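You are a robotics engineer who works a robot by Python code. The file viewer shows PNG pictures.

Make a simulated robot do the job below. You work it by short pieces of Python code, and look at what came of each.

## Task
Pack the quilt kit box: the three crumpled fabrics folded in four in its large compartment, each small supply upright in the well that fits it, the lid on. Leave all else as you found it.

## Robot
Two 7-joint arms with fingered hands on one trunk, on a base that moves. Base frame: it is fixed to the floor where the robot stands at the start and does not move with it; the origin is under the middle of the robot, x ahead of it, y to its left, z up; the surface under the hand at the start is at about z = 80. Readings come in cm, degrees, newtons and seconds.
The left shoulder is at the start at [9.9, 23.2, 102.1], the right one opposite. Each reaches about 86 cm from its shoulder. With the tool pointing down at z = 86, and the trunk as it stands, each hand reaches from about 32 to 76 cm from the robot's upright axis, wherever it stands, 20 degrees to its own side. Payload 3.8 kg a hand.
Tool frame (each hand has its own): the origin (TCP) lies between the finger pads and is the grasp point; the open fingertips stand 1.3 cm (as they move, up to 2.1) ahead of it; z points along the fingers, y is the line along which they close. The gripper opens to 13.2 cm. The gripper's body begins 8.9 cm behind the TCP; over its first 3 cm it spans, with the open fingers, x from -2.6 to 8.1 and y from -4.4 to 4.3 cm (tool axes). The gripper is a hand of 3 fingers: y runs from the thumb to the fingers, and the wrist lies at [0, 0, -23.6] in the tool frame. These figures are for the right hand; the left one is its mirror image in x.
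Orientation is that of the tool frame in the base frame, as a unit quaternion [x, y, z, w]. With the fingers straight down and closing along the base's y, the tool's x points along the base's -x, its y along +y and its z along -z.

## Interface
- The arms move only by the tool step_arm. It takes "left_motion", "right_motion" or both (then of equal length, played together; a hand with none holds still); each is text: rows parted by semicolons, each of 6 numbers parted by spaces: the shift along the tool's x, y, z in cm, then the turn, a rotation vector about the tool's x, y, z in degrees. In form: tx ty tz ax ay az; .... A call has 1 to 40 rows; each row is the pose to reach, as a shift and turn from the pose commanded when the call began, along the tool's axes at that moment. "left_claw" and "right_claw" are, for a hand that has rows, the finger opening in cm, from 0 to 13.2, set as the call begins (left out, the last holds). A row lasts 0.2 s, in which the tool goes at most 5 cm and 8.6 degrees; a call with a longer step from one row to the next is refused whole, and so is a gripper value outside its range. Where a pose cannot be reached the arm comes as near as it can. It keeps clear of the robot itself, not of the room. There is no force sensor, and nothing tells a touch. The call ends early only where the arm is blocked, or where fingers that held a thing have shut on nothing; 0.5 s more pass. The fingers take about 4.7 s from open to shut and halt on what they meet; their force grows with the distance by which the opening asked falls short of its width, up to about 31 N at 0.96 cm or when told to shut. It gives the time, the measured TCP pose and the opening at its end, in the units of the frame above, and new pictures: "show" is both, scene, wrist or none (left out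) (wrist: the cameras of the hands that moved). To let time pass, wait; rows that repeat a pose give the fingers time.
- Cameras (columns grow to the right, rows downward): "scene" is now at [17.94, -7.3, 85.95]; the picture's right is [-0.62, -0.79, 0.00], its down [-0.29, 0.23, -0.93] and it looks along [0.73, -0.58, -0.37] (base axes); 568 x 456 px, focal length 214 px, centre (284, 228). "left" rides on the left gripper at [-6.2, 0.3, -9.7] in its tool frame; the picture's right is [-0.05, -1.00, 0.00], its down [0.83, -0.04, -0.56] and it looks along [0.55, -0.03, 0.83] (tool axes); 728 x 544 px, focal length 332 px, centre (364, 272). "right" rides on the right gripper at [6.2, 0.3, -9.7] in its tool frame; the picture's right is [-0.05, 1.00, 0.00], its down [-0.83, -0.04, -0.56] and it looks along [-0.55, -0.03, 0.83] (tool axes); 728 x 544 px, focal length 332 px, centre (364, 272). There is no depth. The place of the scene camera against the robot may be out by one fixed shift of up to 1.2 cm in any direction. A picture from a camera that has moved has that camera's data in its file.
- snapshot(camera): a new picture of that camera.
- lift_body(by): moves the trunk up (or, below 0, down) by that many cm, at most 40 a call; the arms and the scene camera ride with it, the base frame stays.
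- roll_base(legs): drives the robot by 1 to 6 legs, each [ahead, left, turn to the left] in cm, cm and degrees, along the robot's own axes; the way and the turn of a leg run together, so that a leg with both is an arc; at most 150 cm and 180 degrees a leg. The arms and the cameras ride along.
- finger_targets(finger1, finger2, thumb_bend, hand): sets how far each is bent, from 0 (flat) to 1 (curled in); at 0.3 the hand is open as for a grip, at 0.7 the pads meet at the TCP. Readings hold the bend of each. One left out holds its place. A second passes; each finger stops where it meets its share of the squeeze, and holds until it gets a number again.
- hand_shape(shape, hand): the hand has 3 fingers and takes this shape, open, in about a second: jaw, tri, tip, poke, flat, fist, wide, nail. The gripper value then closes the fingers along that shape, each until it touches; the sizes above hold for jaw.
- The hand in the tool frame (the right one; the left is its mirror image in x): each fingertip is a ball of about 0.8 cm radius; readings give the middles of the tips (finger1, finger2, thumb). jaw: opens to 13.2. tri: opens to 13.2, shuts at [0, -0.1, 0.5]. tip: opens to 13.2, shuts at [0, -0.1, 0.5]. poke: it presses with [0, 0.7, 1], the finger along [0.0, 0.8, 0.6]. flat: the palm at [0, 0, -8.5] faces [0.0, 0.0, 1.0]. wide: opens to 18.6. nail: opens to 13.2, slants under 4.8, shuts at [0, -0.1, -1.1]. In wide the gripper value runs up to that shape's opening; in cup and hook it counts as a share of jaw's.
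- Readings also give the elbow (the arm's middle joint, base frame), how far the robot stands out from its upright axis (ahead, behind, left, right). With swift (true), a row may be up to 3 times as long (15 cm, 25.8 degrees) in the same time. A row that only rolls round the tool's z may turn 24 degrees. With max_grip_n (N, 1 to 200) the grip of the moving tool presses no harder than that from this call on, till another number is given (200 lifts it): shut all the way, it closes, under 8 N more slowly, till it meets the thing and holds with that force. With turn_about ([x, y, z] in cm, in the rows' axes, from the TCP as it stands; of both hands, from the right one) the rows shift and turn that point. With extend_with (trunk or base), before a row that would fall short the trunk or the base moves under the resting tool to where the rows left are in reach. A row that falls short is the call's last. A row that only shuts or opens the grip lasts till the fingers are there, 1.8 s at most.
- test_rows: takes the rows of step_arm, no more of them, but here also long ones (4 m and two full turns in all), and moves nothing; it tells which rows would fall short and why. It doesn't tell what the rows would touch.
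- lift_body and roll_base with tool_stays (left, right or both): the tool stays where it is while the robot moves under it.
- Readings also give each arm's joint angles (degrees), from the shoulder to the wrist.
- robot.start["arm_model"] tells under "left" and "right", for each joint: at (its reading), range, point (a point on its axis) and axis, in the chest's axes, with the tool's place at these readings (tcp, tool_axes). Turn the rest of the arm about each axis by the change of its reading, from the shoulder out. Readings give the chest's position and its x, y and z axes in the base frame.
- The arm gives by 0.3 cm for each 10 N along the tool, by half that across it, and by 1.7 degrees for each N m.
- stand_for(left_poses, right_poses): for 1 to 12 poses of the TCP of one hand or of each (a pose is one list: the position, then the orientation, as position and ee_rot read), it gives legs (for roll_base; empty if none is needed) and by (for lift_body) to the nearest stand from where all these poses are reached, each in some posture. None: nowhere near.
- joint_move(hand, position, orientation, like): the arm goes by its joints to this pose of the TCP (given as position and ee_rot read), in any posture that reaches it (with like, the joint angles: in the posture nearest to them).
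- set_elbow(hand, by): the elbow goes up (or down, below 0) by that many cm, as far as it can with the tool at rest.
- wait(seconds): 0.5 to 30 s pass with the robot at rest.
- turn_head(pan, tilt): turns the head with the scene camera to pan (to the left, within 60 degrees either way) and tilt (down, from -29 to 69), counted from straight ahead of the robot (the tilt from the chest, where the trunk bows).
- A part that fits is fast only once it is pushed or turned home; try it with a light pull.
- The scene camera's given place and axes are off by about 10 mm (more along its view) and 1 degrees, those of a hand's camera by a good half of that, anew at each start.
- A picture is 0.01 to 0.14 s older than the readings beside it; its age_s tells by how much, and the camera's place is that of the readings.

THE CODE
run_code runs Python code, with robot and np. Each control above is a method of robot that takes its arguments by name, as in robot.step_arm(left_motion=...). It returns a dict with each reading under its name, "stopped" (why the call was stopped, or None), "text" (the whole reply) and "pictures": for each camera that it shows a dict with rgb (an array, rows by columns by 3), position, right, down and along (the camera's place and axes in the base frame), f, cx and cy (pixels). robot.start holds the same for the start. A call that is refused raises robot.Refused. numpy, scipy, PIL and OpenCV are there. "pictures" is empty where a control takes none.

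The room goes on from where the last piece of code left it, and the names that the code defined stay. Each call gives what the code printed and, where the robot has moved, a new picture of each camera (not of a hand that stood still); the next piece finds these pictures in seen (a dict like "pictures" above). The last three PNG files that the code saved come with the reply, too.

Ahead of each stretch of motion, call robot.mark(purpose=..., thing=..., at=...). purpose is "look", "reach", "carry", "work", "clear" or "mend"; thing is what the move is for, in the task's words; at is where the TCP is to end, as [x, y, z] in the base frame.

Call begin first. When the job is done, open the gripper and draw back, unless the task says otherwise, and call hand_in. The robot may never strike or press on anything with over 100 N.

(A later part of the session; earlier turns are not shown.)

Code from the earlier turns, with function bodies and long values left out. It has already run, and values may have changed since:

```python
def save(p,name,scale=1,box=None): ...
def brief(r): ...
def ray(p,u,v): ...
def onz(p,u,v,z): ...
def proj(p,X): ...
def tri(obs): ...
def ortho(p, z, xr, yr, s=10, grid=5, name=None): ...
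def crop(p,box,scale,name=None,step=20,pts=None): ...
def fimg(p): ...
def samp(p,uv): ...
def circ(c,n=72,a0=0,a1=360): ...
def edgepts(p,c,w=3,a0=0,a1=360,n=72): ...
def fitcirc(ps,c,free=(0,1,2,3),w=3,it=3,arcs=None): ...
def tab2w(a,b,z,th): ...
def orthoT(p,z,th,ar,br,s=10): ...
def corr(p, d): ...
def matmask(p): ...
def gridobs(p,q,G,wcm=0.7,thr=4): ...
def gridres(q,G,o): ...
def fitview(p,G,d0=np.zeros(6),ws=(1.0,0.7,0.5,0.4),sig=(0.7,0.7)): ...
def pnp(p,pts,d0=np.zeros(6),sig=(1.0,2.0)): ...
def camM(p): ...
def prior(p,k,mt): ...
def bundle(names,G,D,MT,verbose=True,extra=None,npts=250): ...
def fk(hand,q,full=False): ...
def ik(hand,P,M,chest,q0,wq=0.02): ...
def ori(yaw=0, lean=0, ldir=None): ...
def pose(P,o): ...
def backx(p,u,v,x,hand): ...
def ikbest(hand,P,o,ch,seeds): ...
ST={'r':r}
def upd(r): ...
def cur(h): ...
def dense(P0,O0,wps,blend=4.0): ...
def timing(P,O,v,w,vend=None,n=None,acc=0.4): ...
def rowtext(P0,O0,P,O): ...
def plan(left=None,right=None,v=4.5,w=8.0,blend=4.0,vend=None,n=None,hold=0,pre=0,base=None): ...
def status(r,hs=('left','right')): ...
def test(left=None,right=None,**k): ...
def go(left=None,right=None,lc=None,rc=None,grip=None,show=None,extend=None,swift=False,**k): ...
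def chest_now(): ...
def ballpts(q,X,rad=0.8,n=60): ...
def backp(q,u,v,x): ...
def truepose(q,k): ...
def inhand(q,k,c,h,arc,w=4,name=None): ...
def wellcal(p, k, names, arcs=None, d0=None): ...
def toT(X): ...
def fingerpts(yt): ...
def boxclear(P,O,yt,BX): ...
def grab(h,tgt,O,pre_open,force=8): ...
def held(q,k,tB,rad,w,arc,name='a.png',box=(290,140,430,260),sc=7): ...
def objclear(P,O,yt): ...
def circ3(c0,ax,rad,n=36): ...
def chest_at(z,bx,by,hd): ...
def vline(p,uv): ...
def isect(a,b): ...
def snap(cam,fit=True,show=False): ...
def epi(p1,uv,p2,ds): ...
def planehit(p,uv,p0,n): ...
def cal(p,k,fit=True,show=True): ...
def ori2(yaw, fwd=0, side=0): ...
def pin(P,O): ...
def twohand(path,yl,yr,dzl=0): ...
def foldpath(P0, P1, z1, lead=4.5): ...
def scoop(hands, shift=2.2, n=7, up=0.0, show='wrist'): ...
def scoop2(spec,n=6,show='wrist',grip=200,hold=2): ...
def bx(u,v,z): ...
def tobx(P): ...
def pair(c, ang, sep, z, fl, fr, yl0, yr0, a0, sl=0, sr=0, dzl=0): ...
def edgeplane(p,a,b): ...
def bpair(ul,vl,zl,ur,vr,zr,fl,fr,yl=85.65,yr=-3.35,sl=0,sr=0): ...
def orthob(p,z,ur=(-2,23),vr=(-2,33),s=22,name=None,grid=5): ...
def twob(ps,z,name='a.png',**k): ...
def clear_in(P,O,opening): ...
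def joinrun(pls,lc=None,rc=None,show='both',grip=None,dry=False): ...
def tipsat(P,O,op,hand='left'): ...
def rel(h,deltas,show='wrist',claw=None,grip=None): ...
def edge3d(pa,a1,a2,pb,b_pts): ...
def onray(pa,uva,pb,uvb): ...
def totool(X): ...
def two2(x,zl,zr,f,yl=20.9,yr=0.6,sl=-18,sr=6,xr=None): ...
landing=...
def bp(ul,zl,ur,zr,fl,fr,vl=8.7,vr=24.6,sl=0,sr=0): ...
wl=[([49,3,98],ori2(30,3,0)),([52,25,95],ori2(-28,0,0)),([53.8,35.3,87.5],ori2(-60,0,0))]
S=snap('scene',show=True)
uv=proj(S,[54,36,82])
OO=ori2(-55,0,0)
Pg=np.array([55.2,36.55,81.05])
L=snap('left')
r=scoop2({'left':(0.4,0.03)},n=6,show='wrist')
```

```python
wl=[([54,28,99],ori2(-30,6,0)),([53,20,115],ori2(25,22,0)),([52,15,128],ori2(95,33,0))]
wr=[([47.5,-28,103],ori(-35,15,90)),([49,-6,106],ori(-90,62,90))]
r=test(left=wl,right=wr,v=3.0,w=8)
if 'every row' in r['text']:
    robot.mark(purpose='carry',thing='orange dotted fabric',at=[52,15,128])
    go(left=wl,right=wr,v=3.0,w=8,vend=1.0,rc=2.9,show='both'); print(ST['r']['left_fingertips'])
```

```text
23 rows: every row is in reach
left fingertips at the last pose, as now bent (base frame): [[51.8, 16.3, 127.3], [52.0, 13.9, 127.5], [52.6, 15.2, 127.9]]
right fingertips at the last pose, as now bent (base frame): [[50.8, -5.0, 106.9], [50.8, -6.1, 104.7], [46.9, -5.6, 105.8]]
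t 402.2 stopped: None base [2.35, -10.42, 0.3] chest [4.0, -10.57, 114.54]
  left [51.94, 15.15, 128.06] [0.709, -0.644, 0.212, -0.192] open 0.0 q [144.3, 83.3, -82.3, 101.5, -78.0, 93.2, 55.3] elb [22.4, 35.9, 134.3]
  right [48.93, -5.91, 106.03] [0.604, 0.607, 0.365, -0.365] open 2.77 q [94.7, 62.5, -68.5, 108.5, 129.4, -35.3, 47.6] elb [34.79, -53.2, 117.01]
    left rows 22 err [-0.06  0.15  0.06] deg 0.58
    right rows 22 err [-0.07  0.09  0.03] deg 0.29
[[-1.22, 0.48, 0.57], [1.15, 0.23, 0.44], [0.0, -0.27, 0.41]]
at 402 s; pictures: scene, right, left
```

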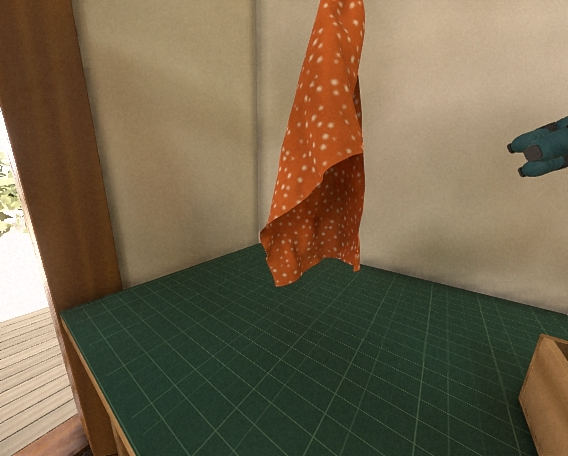

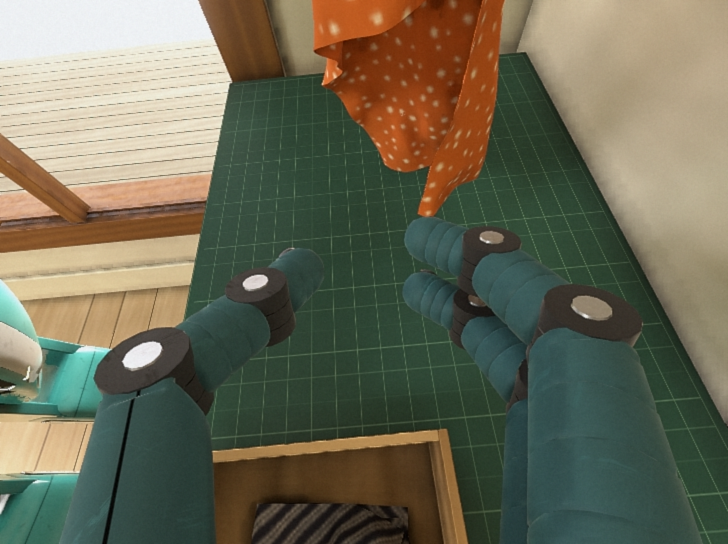

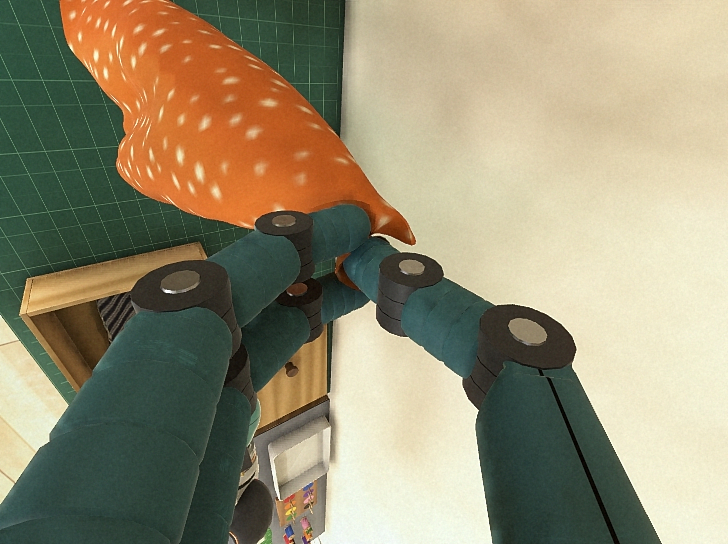

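```python
S=snap('scene'); Rr=snap('right',fit=False); L=snap('left',fit=False)
crop(S,(250,0,400,300),3.6,'a.png',step=20); crop(Rr,(300,0,520,230),4.5,'b.png',step=20)
print(tri([(S,358,270),(Rr,425,217)]),tri([(S,362,152),(Rr,425,7)]),tri([(S,326,172),(Rr,318,52)]))
```

```text
(array([54.56,  9.15, 89.42]), [array([0.8, 0.9]), array([-0. , -1.8])]) (array([ 52.51,   9.63, 107.04]), [array([0.3, 0.6]), array([-0.3, -1.8])]) (array([ 46.11,  11.19, 104.26]), [array([0.5, 1.1]), array([-0.8, -2.5])])
at 405 s; pictures: a.png, b.png
```

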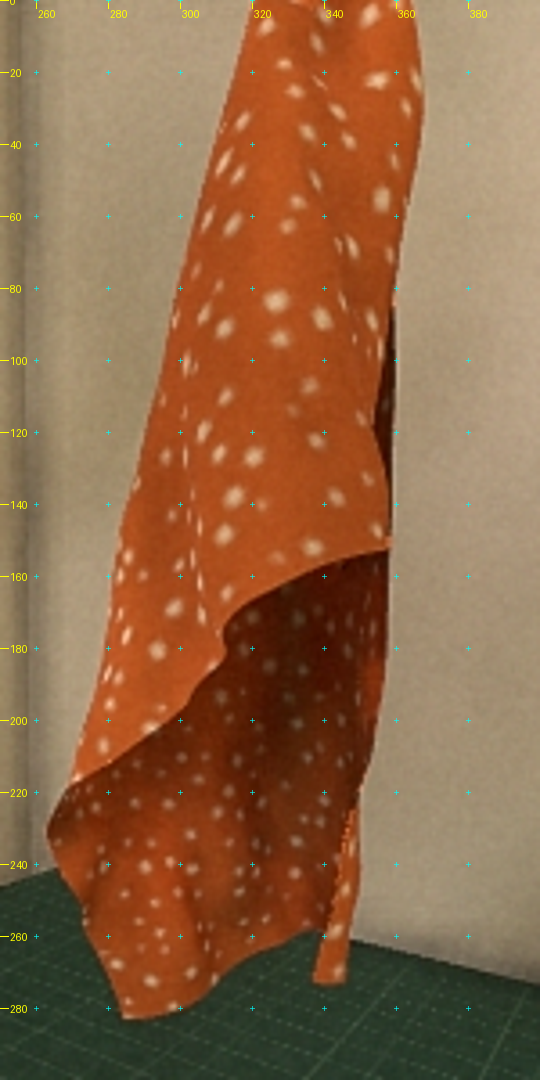

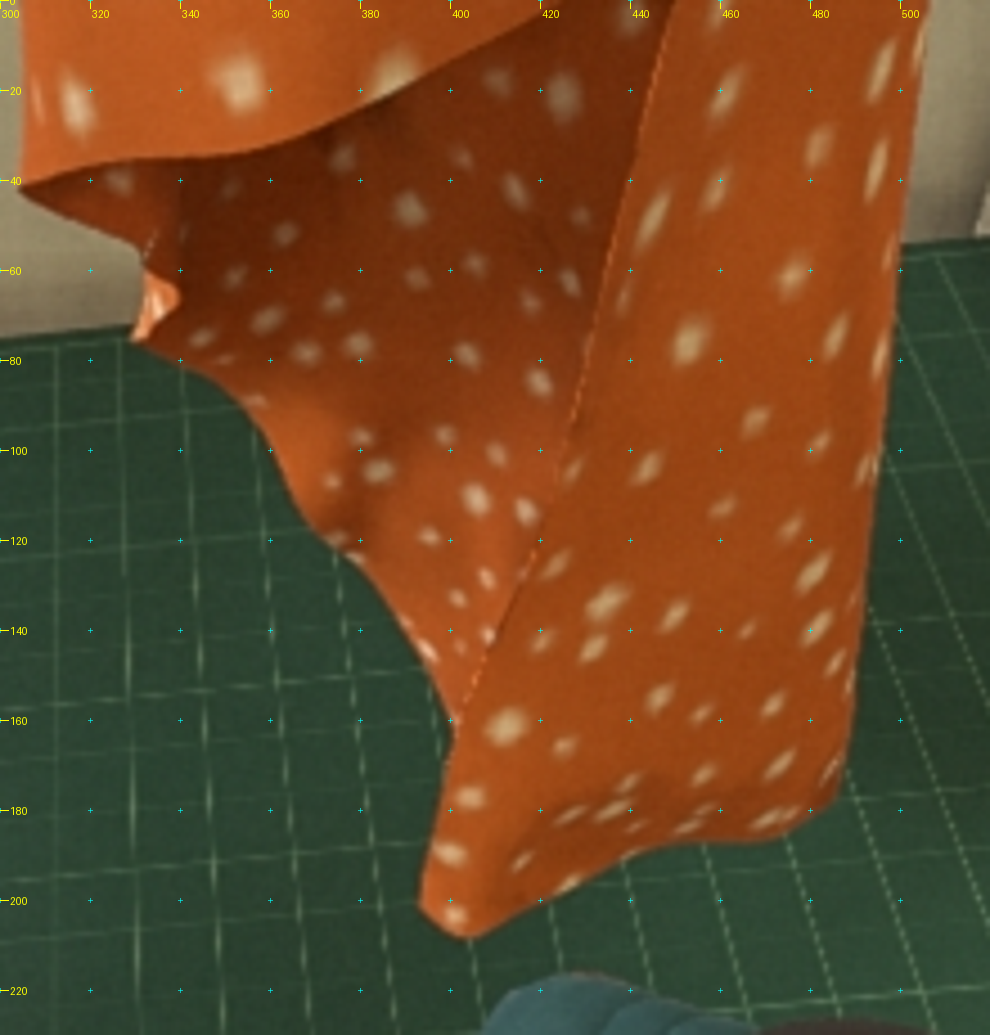

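```python
wl=[([57,15.5,127],ori2(80,30,0)),([56,16,120.5],ori2(68,24,0)),([45.5,17,112.5],ori2(55,10,0))]
wr=[([45,-5,99],ori(-90,58,90))]
r=test(left=wl,right=wr,v=2.0,w=6)
if 'every row' in r['text']:
    robot.mark(purpose='work',thing='orange dotted fabric',at=[45.5,17,112.5])
    go(left=wl,right=wr,v=2.0,w=6,vend=0.8,blend=3)
    S=snap('scene'); Rr=snap('right',fit=False); L=snap('left',fit=False); save(S,'s.png'); save(Rr,'r.png'); save(L,'l.png')
```

```text
14 rows: every row is in reach
left fingertips at the last pose, as now bent (base frame): [[45.9, 18.3, 112.0], [44.8, 16.2, 111.9], [45.8, 16.9, 112.1]]
right fingertips at the last pose, as now bent (base frame): [[47.1, -4.0, 99.7], [47.1, -5.3, 97.7], [42.6, -4.7, 98.8]]
t 408.2 stopped: None base [2.35, -10.42, 0.3] chest [4.06, -10.58, 114.43]
  left [45.46, 17.05, 112.4] [-0.458, 0.885, -0.041, 0.077] open 0.0 q [130.5, 90.0, -85.1, 114.7, -68.5, 92.6, 17.4] elb [21.91, 39.0, 129.69]
  right [44.95, -5.08, 98.99] [0.62, 0.616, 0.345, -0.342] open 2.77 q [95.6, 62.1, -79.0, 117.0, 115.7, -25.5, 58.1] elb [35.02, -52.89, 116.49]
    left rows 14 err [-0.04  0.05 -0.1 ] deg 0.29
    right rows 14 err [-0.05 -0.08 -0.01] deg 0.43
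at 409 s; pictures: scene, right, left, s.png, r.png, l.png
```

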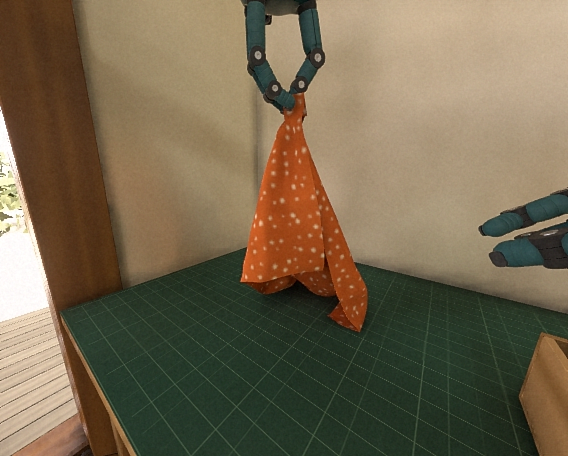

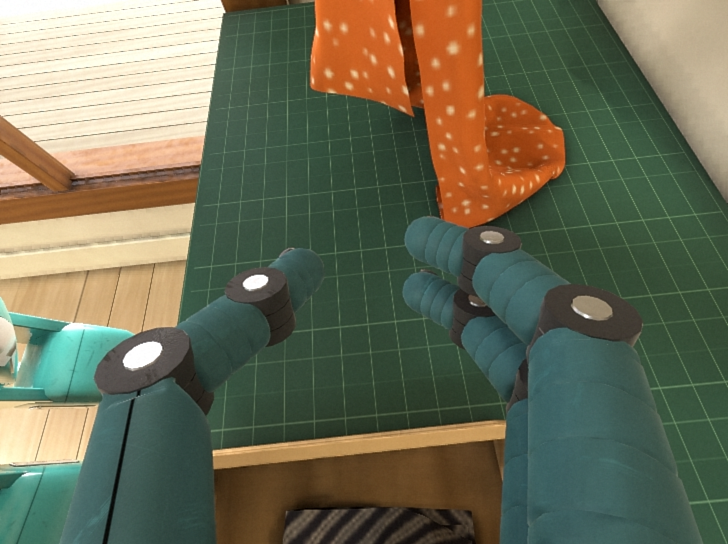

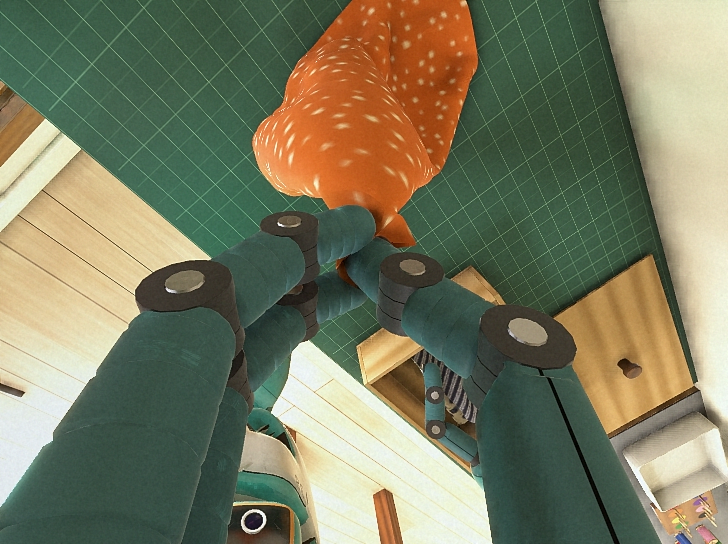

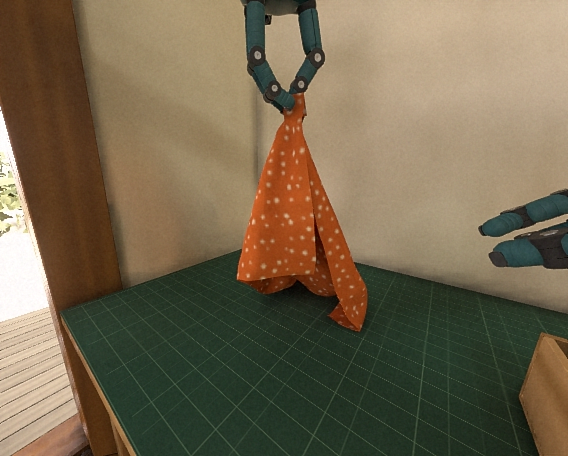

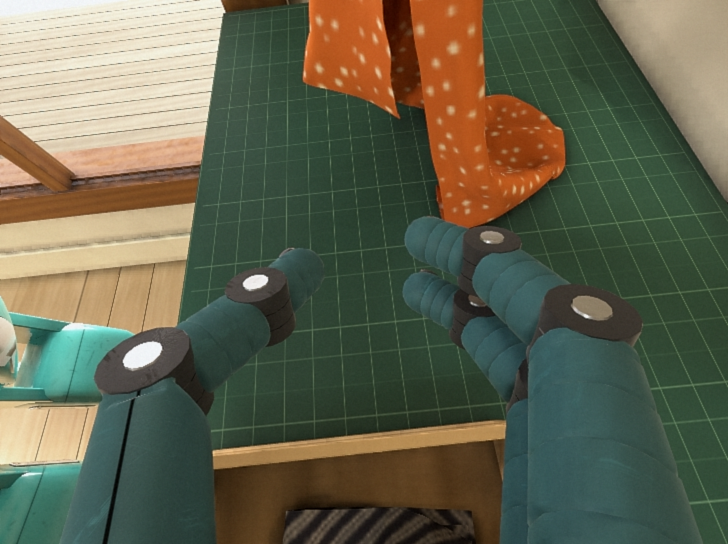

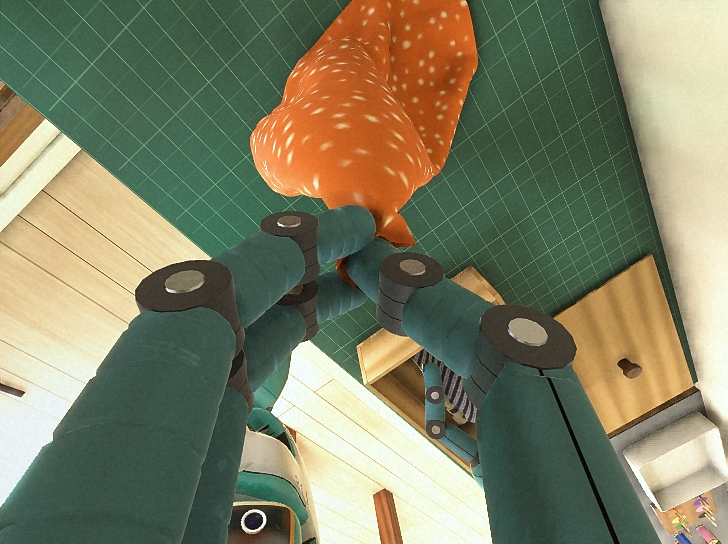

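```python
wl=[([40.5,17.5,115.5],ori2(45,7,0))]
wr=[([45,0,99],ori(-82,58,98))]
r=test(left=wl,right=wr,v=1.0,w=4)
if 'every row' in r['text']:
    robot.mark(purpose='work',thing='orange dotted fabric',at=[40.5,17.5,115.5])
    go(left=wl,right=wr,v=1.0,w=4,vend=0.5,show='both')
    S=snap('scene'); Rr=snap('right',fit=False); save(S,'s.png'); save(Rr,'r.png')
```

```text
8 rows: every row is in reach
left fingertips at the last pose, as now bent (base frame): [[41.3, 18.5, 115.1], [39.5, 16.9, 115.0], [40.8, 17.2, 115.2]]
right fingertips at the last pose, as now bent (base frame): [[47.0, 1.4, 99.7], [47.2, 0.1, 97.7], [42.6, 0.0, 98.8]]
t 410.9 stopped: None base [2.35, -10.43, 0.3] chest [3.99, -10.58, 114.5]
  left [40.54, 17.48, 115.53] [-0.383, 0.922, -0.02, 0.057] open 0.0 q [133.9, 93.0, -81.1, 117.4, -61.6, 100.5, 10.2] elb [19.89, 39.69, 130.2]
  right [45.02, -0.02, 98.98] [0.575, 0.659, 0.317, -0.367] open 2.77 q [95.0, 51.0, -75.2, 106.4, 122.0, -33.6, 48.2] elb [37.9, -47.9, 114.4]
    left rows 8 err [ 0.04 -0.02  0.03] deg 0.41
    right rows 8 err [ 0.02 -0.02 -0.02] deg 0.26
at 411 s; pictures: scene, right, left, s.png, r.png
```

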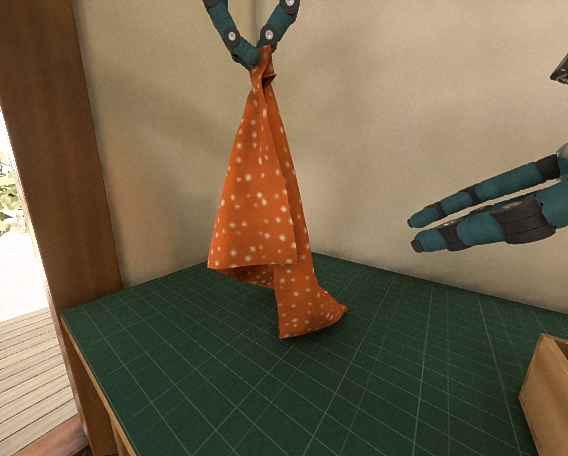

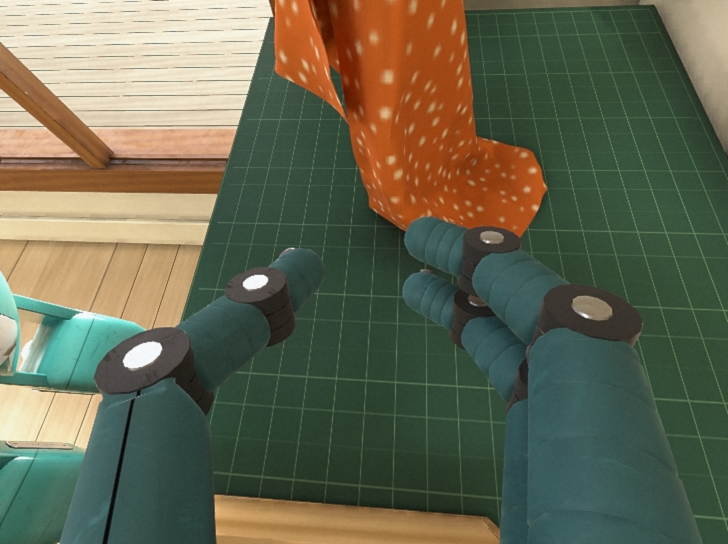

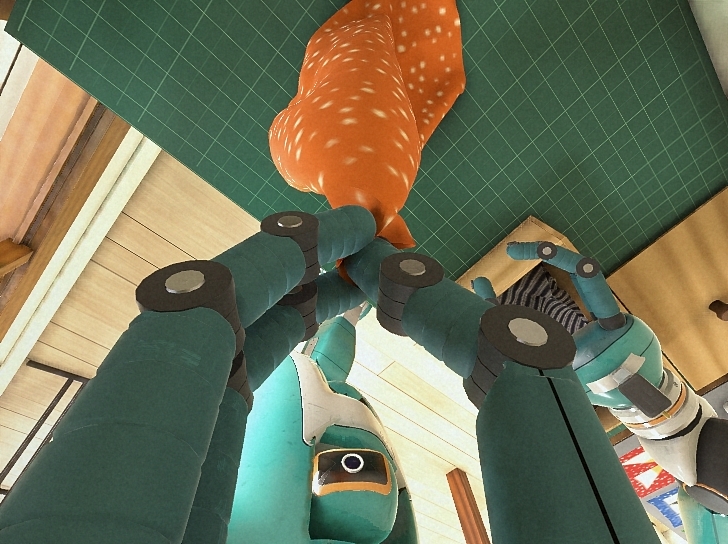

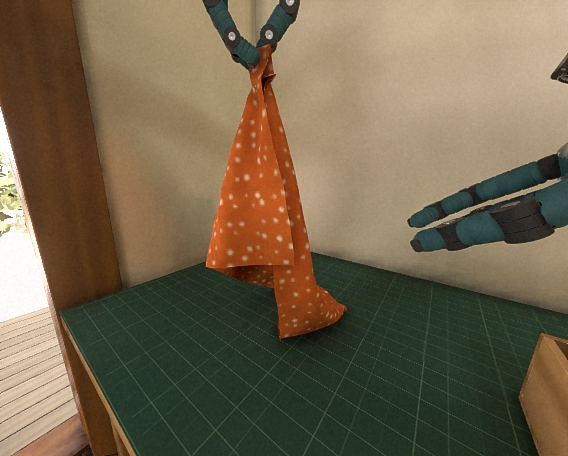

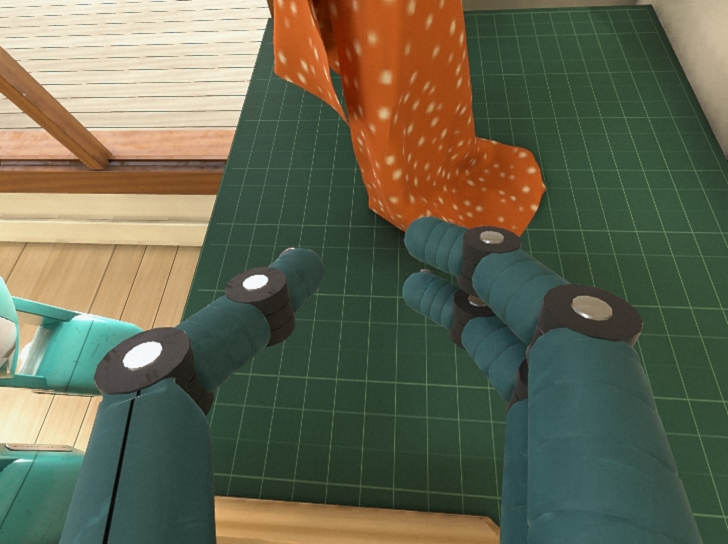

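```python
S=snap('scene'); Rr=snap('right',fit=False)
crop(S,(190,150,360,350),5,'a.png',step=10); crop(Rr,(260,0,440,230),4.5,'b.png',step=20)
print('corner',tri([(S,293,264),(Rr,346,121)]),'\nflap end',tri([(S,206,266),(Rr,275,74)]),'\nlong corner',tri([(S,280,338),(Rr,369,206)]))
o,n=edgeplane(S,(293,264),(235,265))
for uv in [(346,121),(335,108),(320,98),(300,86),(277,74)]: print('bottom edge',planehit(Rr,uv,o,n))
o,n=edgeplane(S,(274,266),(279,320))
for uv in [(335,60),(345,110),(357,160),(369,195)]: print('long edge',planehit(Rr,uv,o,n))
```

```text
corner (array([42.02, 12.78, 93.56]), [array([-0.5, -0.8]), array([0.1, 1.9])]) 
flap end (array([34.96, 19.59, 92.76]), [array([3.4, 5.6]), array([ -3.2, -11.3])]) 
long corner (array([42.78, 15.26, 80.98]), [array([0.1, 0.2]), array([ 0. , -0.3])])
bottom edge [41.93 13.17 93.36]
bottom edge [40.95 14.42 93.28]
bottom edge [39.78 15.14 93.42]
bottom edge [38.22 15.95 93.65]
bottom edge [36.47 16.63 93.98]
long edge [41.13 15.41 95.97]
long edge [41.43 15.26 92.45]
long edge [41.98 15.19 87.55]
long edge [42.81 15.4  82.59]
at 412 s; pictures: a.png, b.png
```

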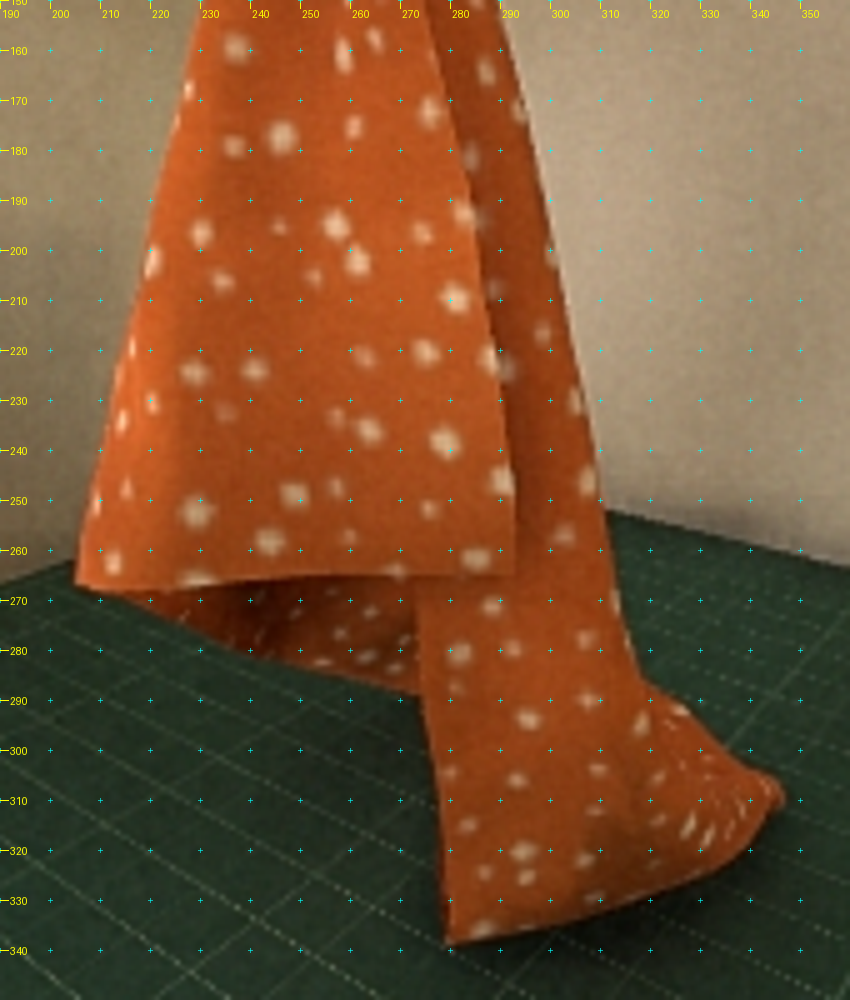

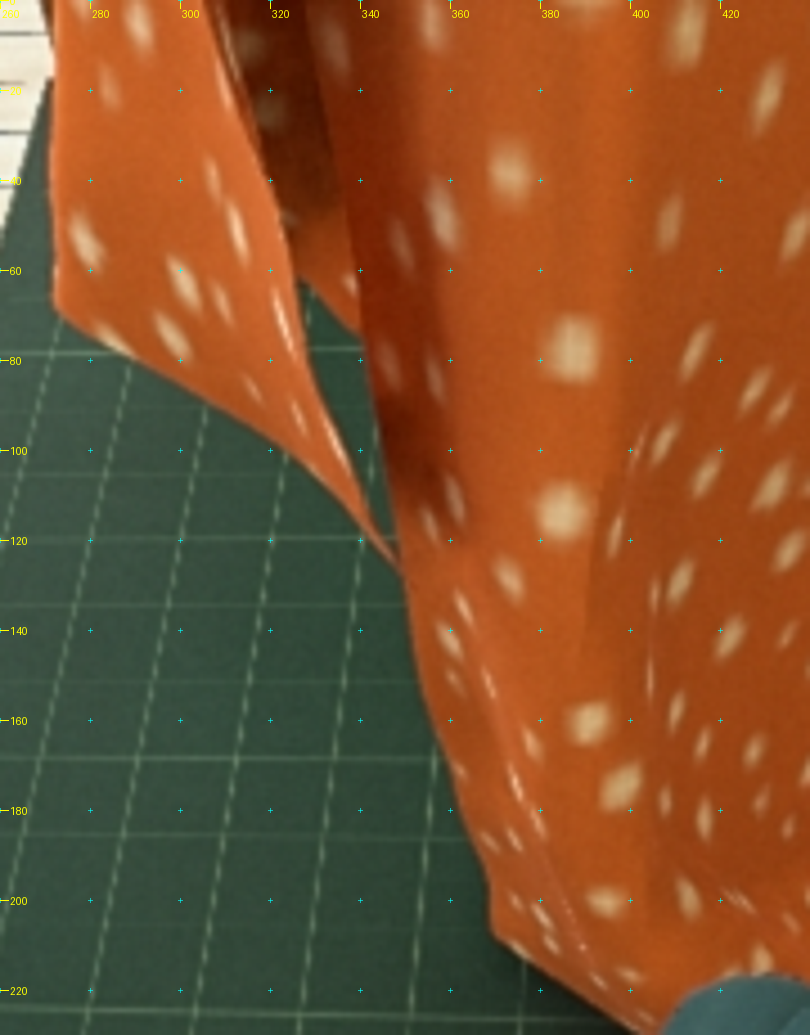

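```python
OR1=ori(113-180,67,113); dA=OR1.apply([0,0,1]); pp=np.array([41.2,14.1,95.4]); offr=np.array([0.3,-0.2,0.1])
tg=pp-offr-dA*0.45
wr=[(tg-dA*5.0,OR1)]
print(ik('right',tg,OR1.as_matrix(),chest_now(),np.array(ST['r']['right_joint angles'])))
r=test(right=wr+[(tg,OR1)],v=2.2,w=7)
if 'every row' in r['text']:
    robot.mark(purpose='reach',thing='orange dotted fabric',at=[float(x) for x in tg])
    go(right=wr,v=2.2,w=7,vend=0.8,rc=2.3,show='wrist')
    S=snap('scene'); Rr=snap('right',fit=False); crop(S,(240,190,390,310),7,'a.png',step=10); crop(Rr,(250,40,480,320),4,'b.png',step=20)
```

```text
(array([ 88.42,  22.55, -68.93,  81.64, 128.19, -42.52,  26.76]), np.float64(0.0010824581506334845), array([[  6.  , -27.96, 113.91],
       [  8.54, -34.26, 115.12],
       [ 17.75, -35.15, 112.3 ],
       [ 39.55, -34.28, 105.81],
       [ 44.62, -25.74, 104.87],
       [ 49.56,  -6.12, 104.71],
       [ 47.58,  -1.45, 102.57]]))
9 rows: every row is in reach
right fingertips at the last pose, as now bent (base frame): [[42.6, 15.6, 96.3], [43.0, 14.8, 94.1], [38.7, 13.3, 95.3]]
t 413.6 stopped: None base [2.35, -10.42, 0.3] chest [4.06, -10.57, 114.42]
  right [42.8, 9.72, 97.39] [0.458, 0.697, 0.305, -0.46] open 2.22 q [88.2, 29.1, -66.6, 85.0, 130.7, -46.3, 25.7] elb [39.7, -37.81, 106.79]
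    right rows 6 err [-0.06  0.04 -0.04] deg 0.32
at 414 s; pictures: scene, right, a.png, b.png
```

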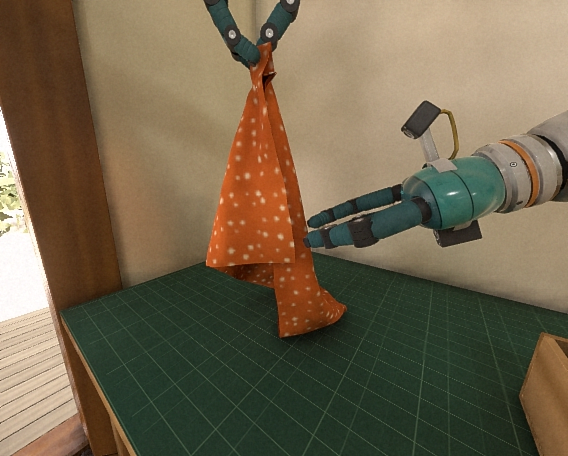

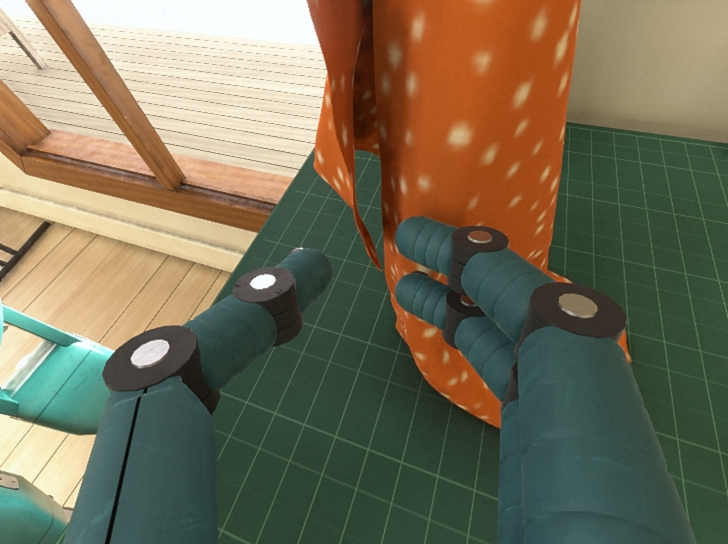

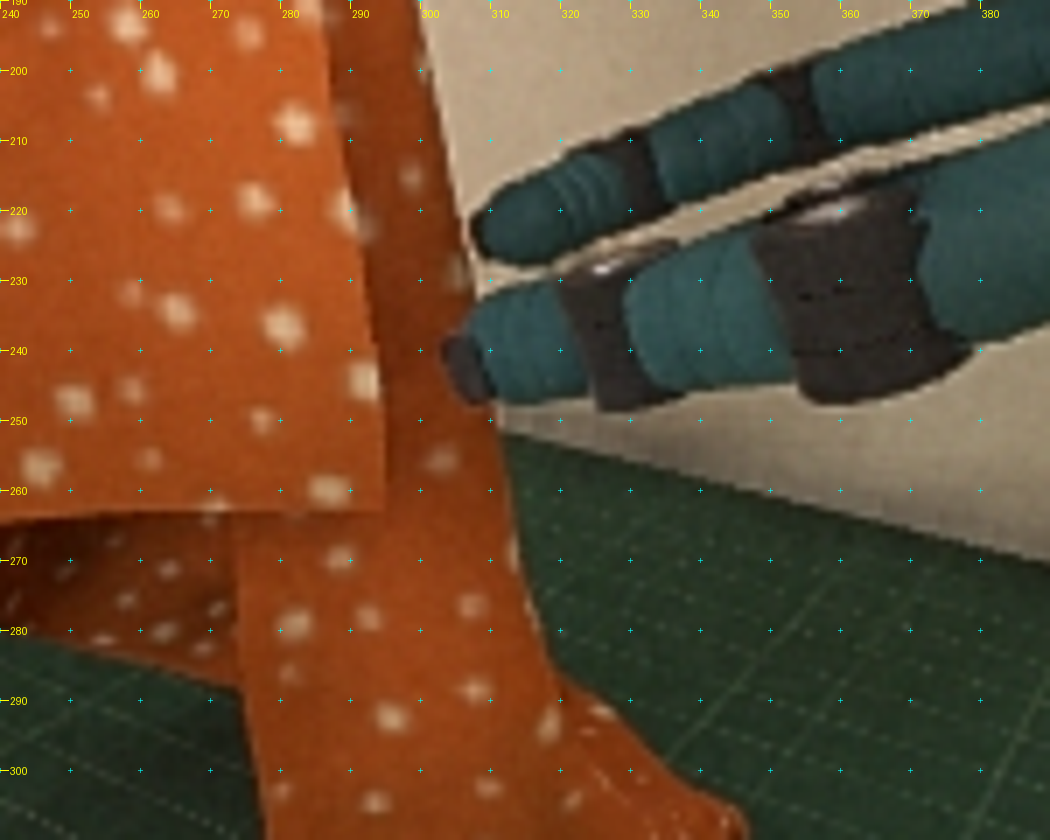

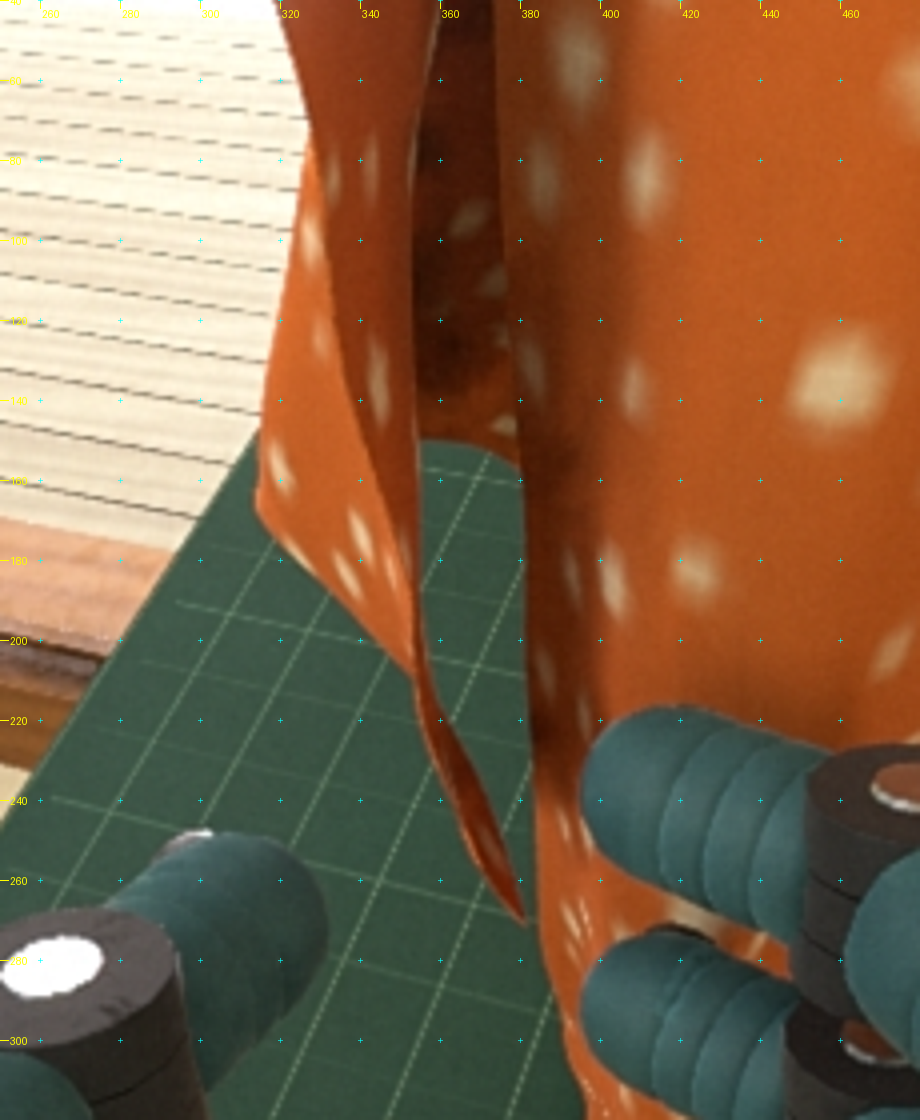

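```python
print(tg)
S=snap('scene'); Rr=snap('right'); L=snap('left')
```

```text
[41.06 13.92 95.48]
cal R dev [-0.02 -0.81  0.23 -0.17 -0.36 -0.33] n 762 res 0.24 REJECTED
at 414 s; pictures: none, as the robot has not moved
```

```python
S=snap('scene'); Rr=snap('right'); L=snap('left')
from PIL import Image
Image.fromarray(S['rgb']).resize((1136,912)).save('s.png'); Image.fromarray(Rr['rgb']).save('r.png'); Image.fromarray(L['rgb']).save('l.png')
status(ST['r'])
```

```text
cal R dev [-0.02 -0.81  0.23 -0.17 -0.36 -0.33] n 761 res 0.25 REJECTED
t 413.6 stopped: None base [2.35, -10.42, 0.3] chest [4.06, -10.57, 114.42]
  left [40.57, 17.49, 115.57] [-0.383, 0.922, -0.019, 0.057] open 0.0 q [134.1, 93.0, -81.0, 117.2, -61.5, 100.8, 10.3] elb [20.0, 39.71, 130.09]
  right [42.8, 9.72, 97.39] [0.458, 0.697, 0.305, -0.46] open 2.22 q [88.2, 29.1, -66.6, 85.0, 130.7, -46.3, 25.7] elb [39.7, -37.81, 106.79]
at 414 s; pictures: s.png, r.png, l.png
```

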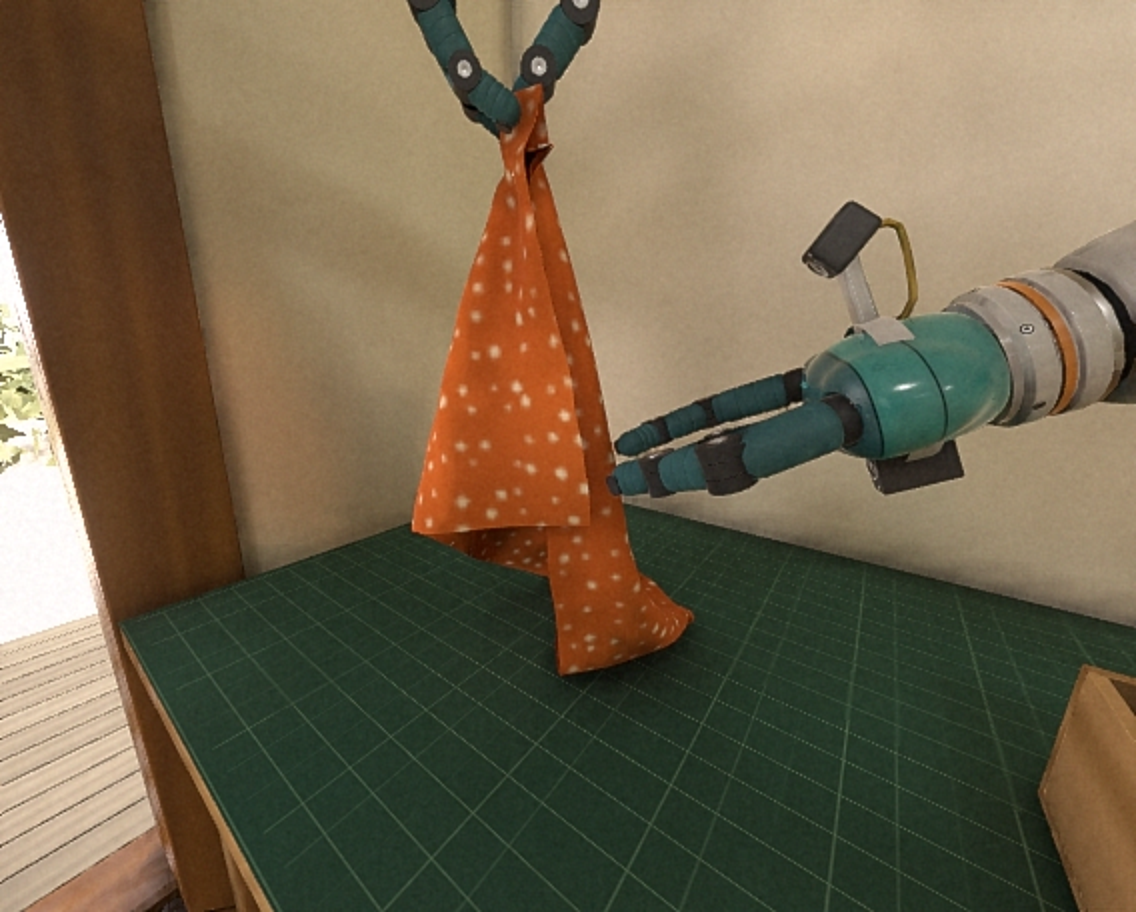

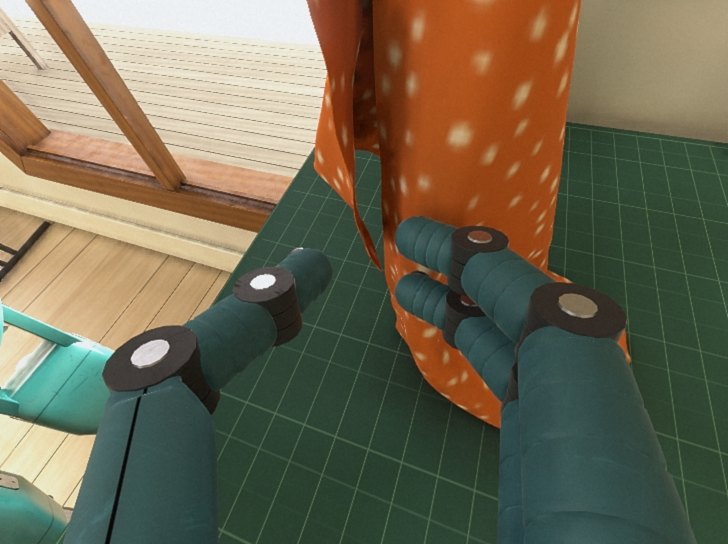

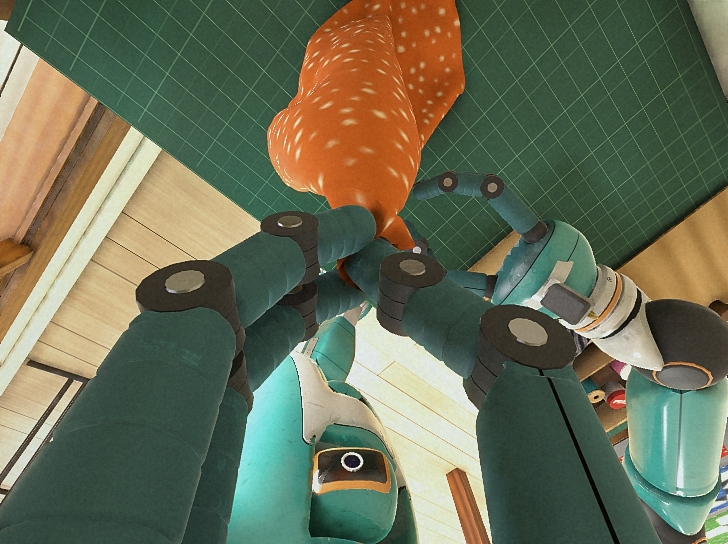

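```python
Pt_,Ot_=truepose(Rr,'R'); print(Pt_,cur('right')[0])
crop(Rr,(300,100,440,320),5,'a.png'); crop(S,(250,170,350,300),8,'b.png')
X,res=onray(Rr,(381,271),S,(295,263)); print(X,res,totool(X))
print('tg tool',cur('right')[1].inv().apply(tg-cur('right')[0]))
print(ST['r']['right_fingertips'])
```

```text
[43.13  9.48 97.4 ] [42.8   9.72 97.39]
[42.56 12.45 93.14] [array([ 0. , -3.8]), array([1.2, 1. ])] [-2.73  0.64  4.4 ]
tg tool [0.01 0.05 4.93]
[[1.24, 1.95, 0.63], [-1.18, 1.91, 0.45], [-0.06, -1.97, 0.31]]
at 414 s; pictures: a.png, b.png
```

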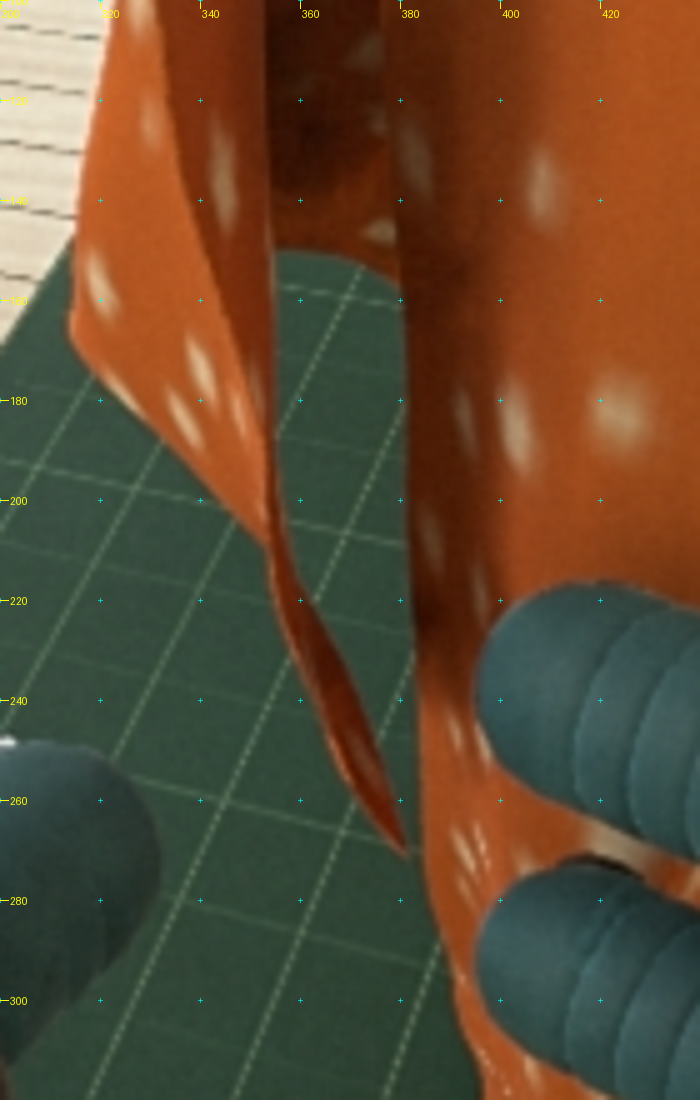

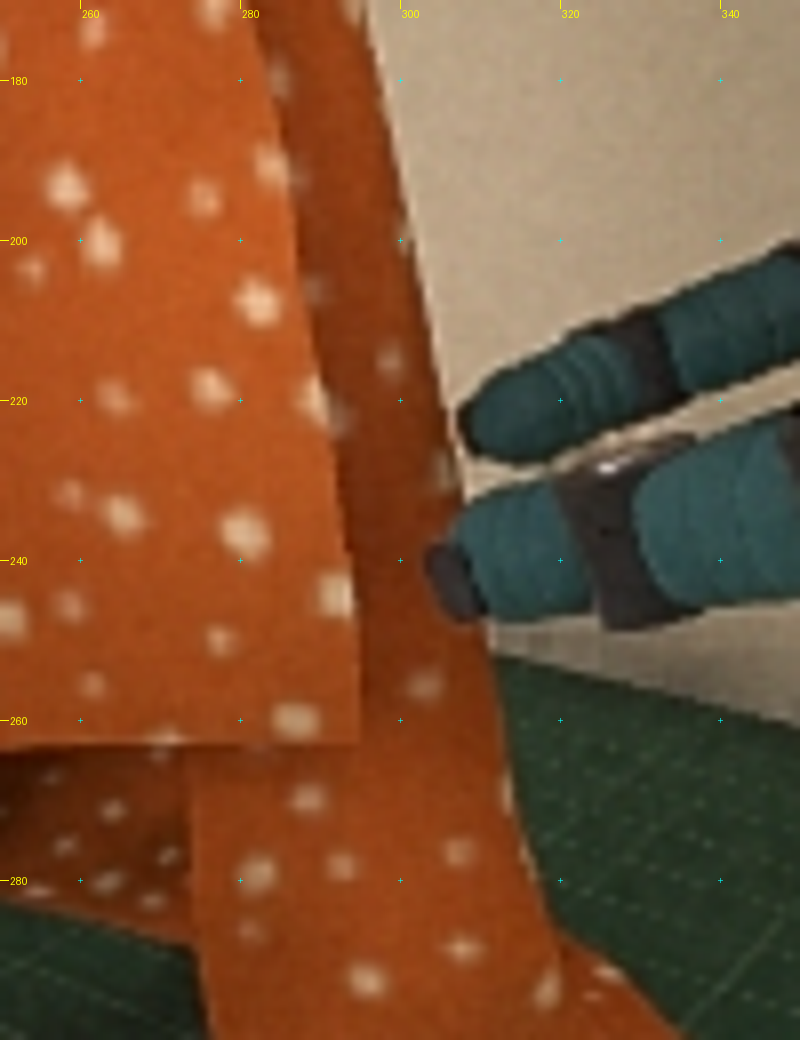

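```python
P,O=cur('right'); T=P+O.apply([-0.15,-0.35,4.9])
robot.mark(purpose='reach',thing='second corner of the orange fabric',at=T.round(1).tolist())
r=go(right=[(T,O)],v=1.7,show='both')
```

```text
t 415.2 stopped: None base [2.35, -10.43, 0.3] chest [4.05, -10.58, 114.42]
  right [40.68, 13.62, 95.32] [0.459, 0.697, 0.304, -0.459] open 2.22 q [88.3, 23.1, -68.9, 82.9, 127.4, -42.4, 27.4] elb [39.61, -34.6, 105.59]
    right rows 5 err [-0.05 -0.06 -0.02] deg 0.2
at 415 s; pictures: scene, right
```

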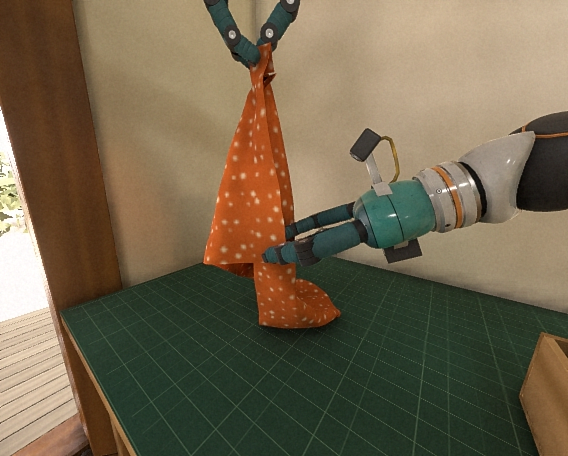

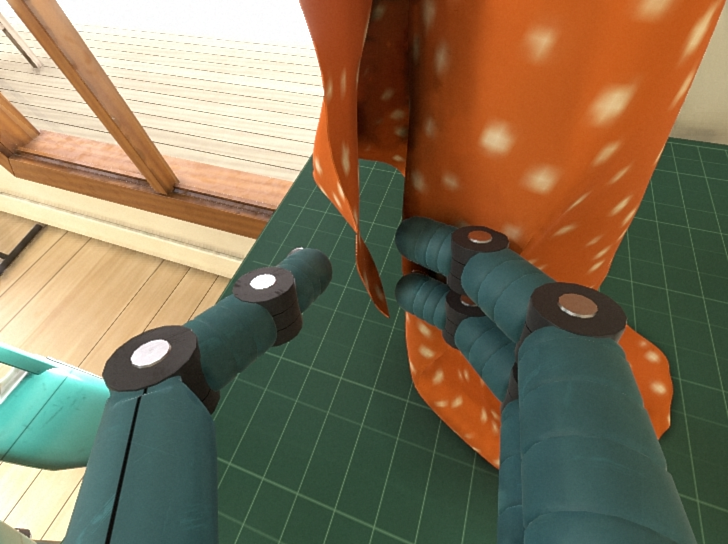

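```python
S=snap('scene'); Rr=snap('right'); Pt_,Ot_=truepose(Rr,'R')
crop(S,(230,200,330,300),8,'b.png',pts=None); crop(Rr,(300,150,460,340),5,'a.png')
print(proj(S,Pt_+Ot_.apply([0,0,0.45])),proj(S,Pt_+Ot_.apply([-0.06,-1.97,0.31])))
```

```text
cal R dev [-0.14 -0.86  0.16 -0.16 -0.31 -0.36] n 484 res 0.23 REJECTED
[280.46 250.28] [276.21 256.2 ]
at 416 s; pictures: b.png, a.png
```

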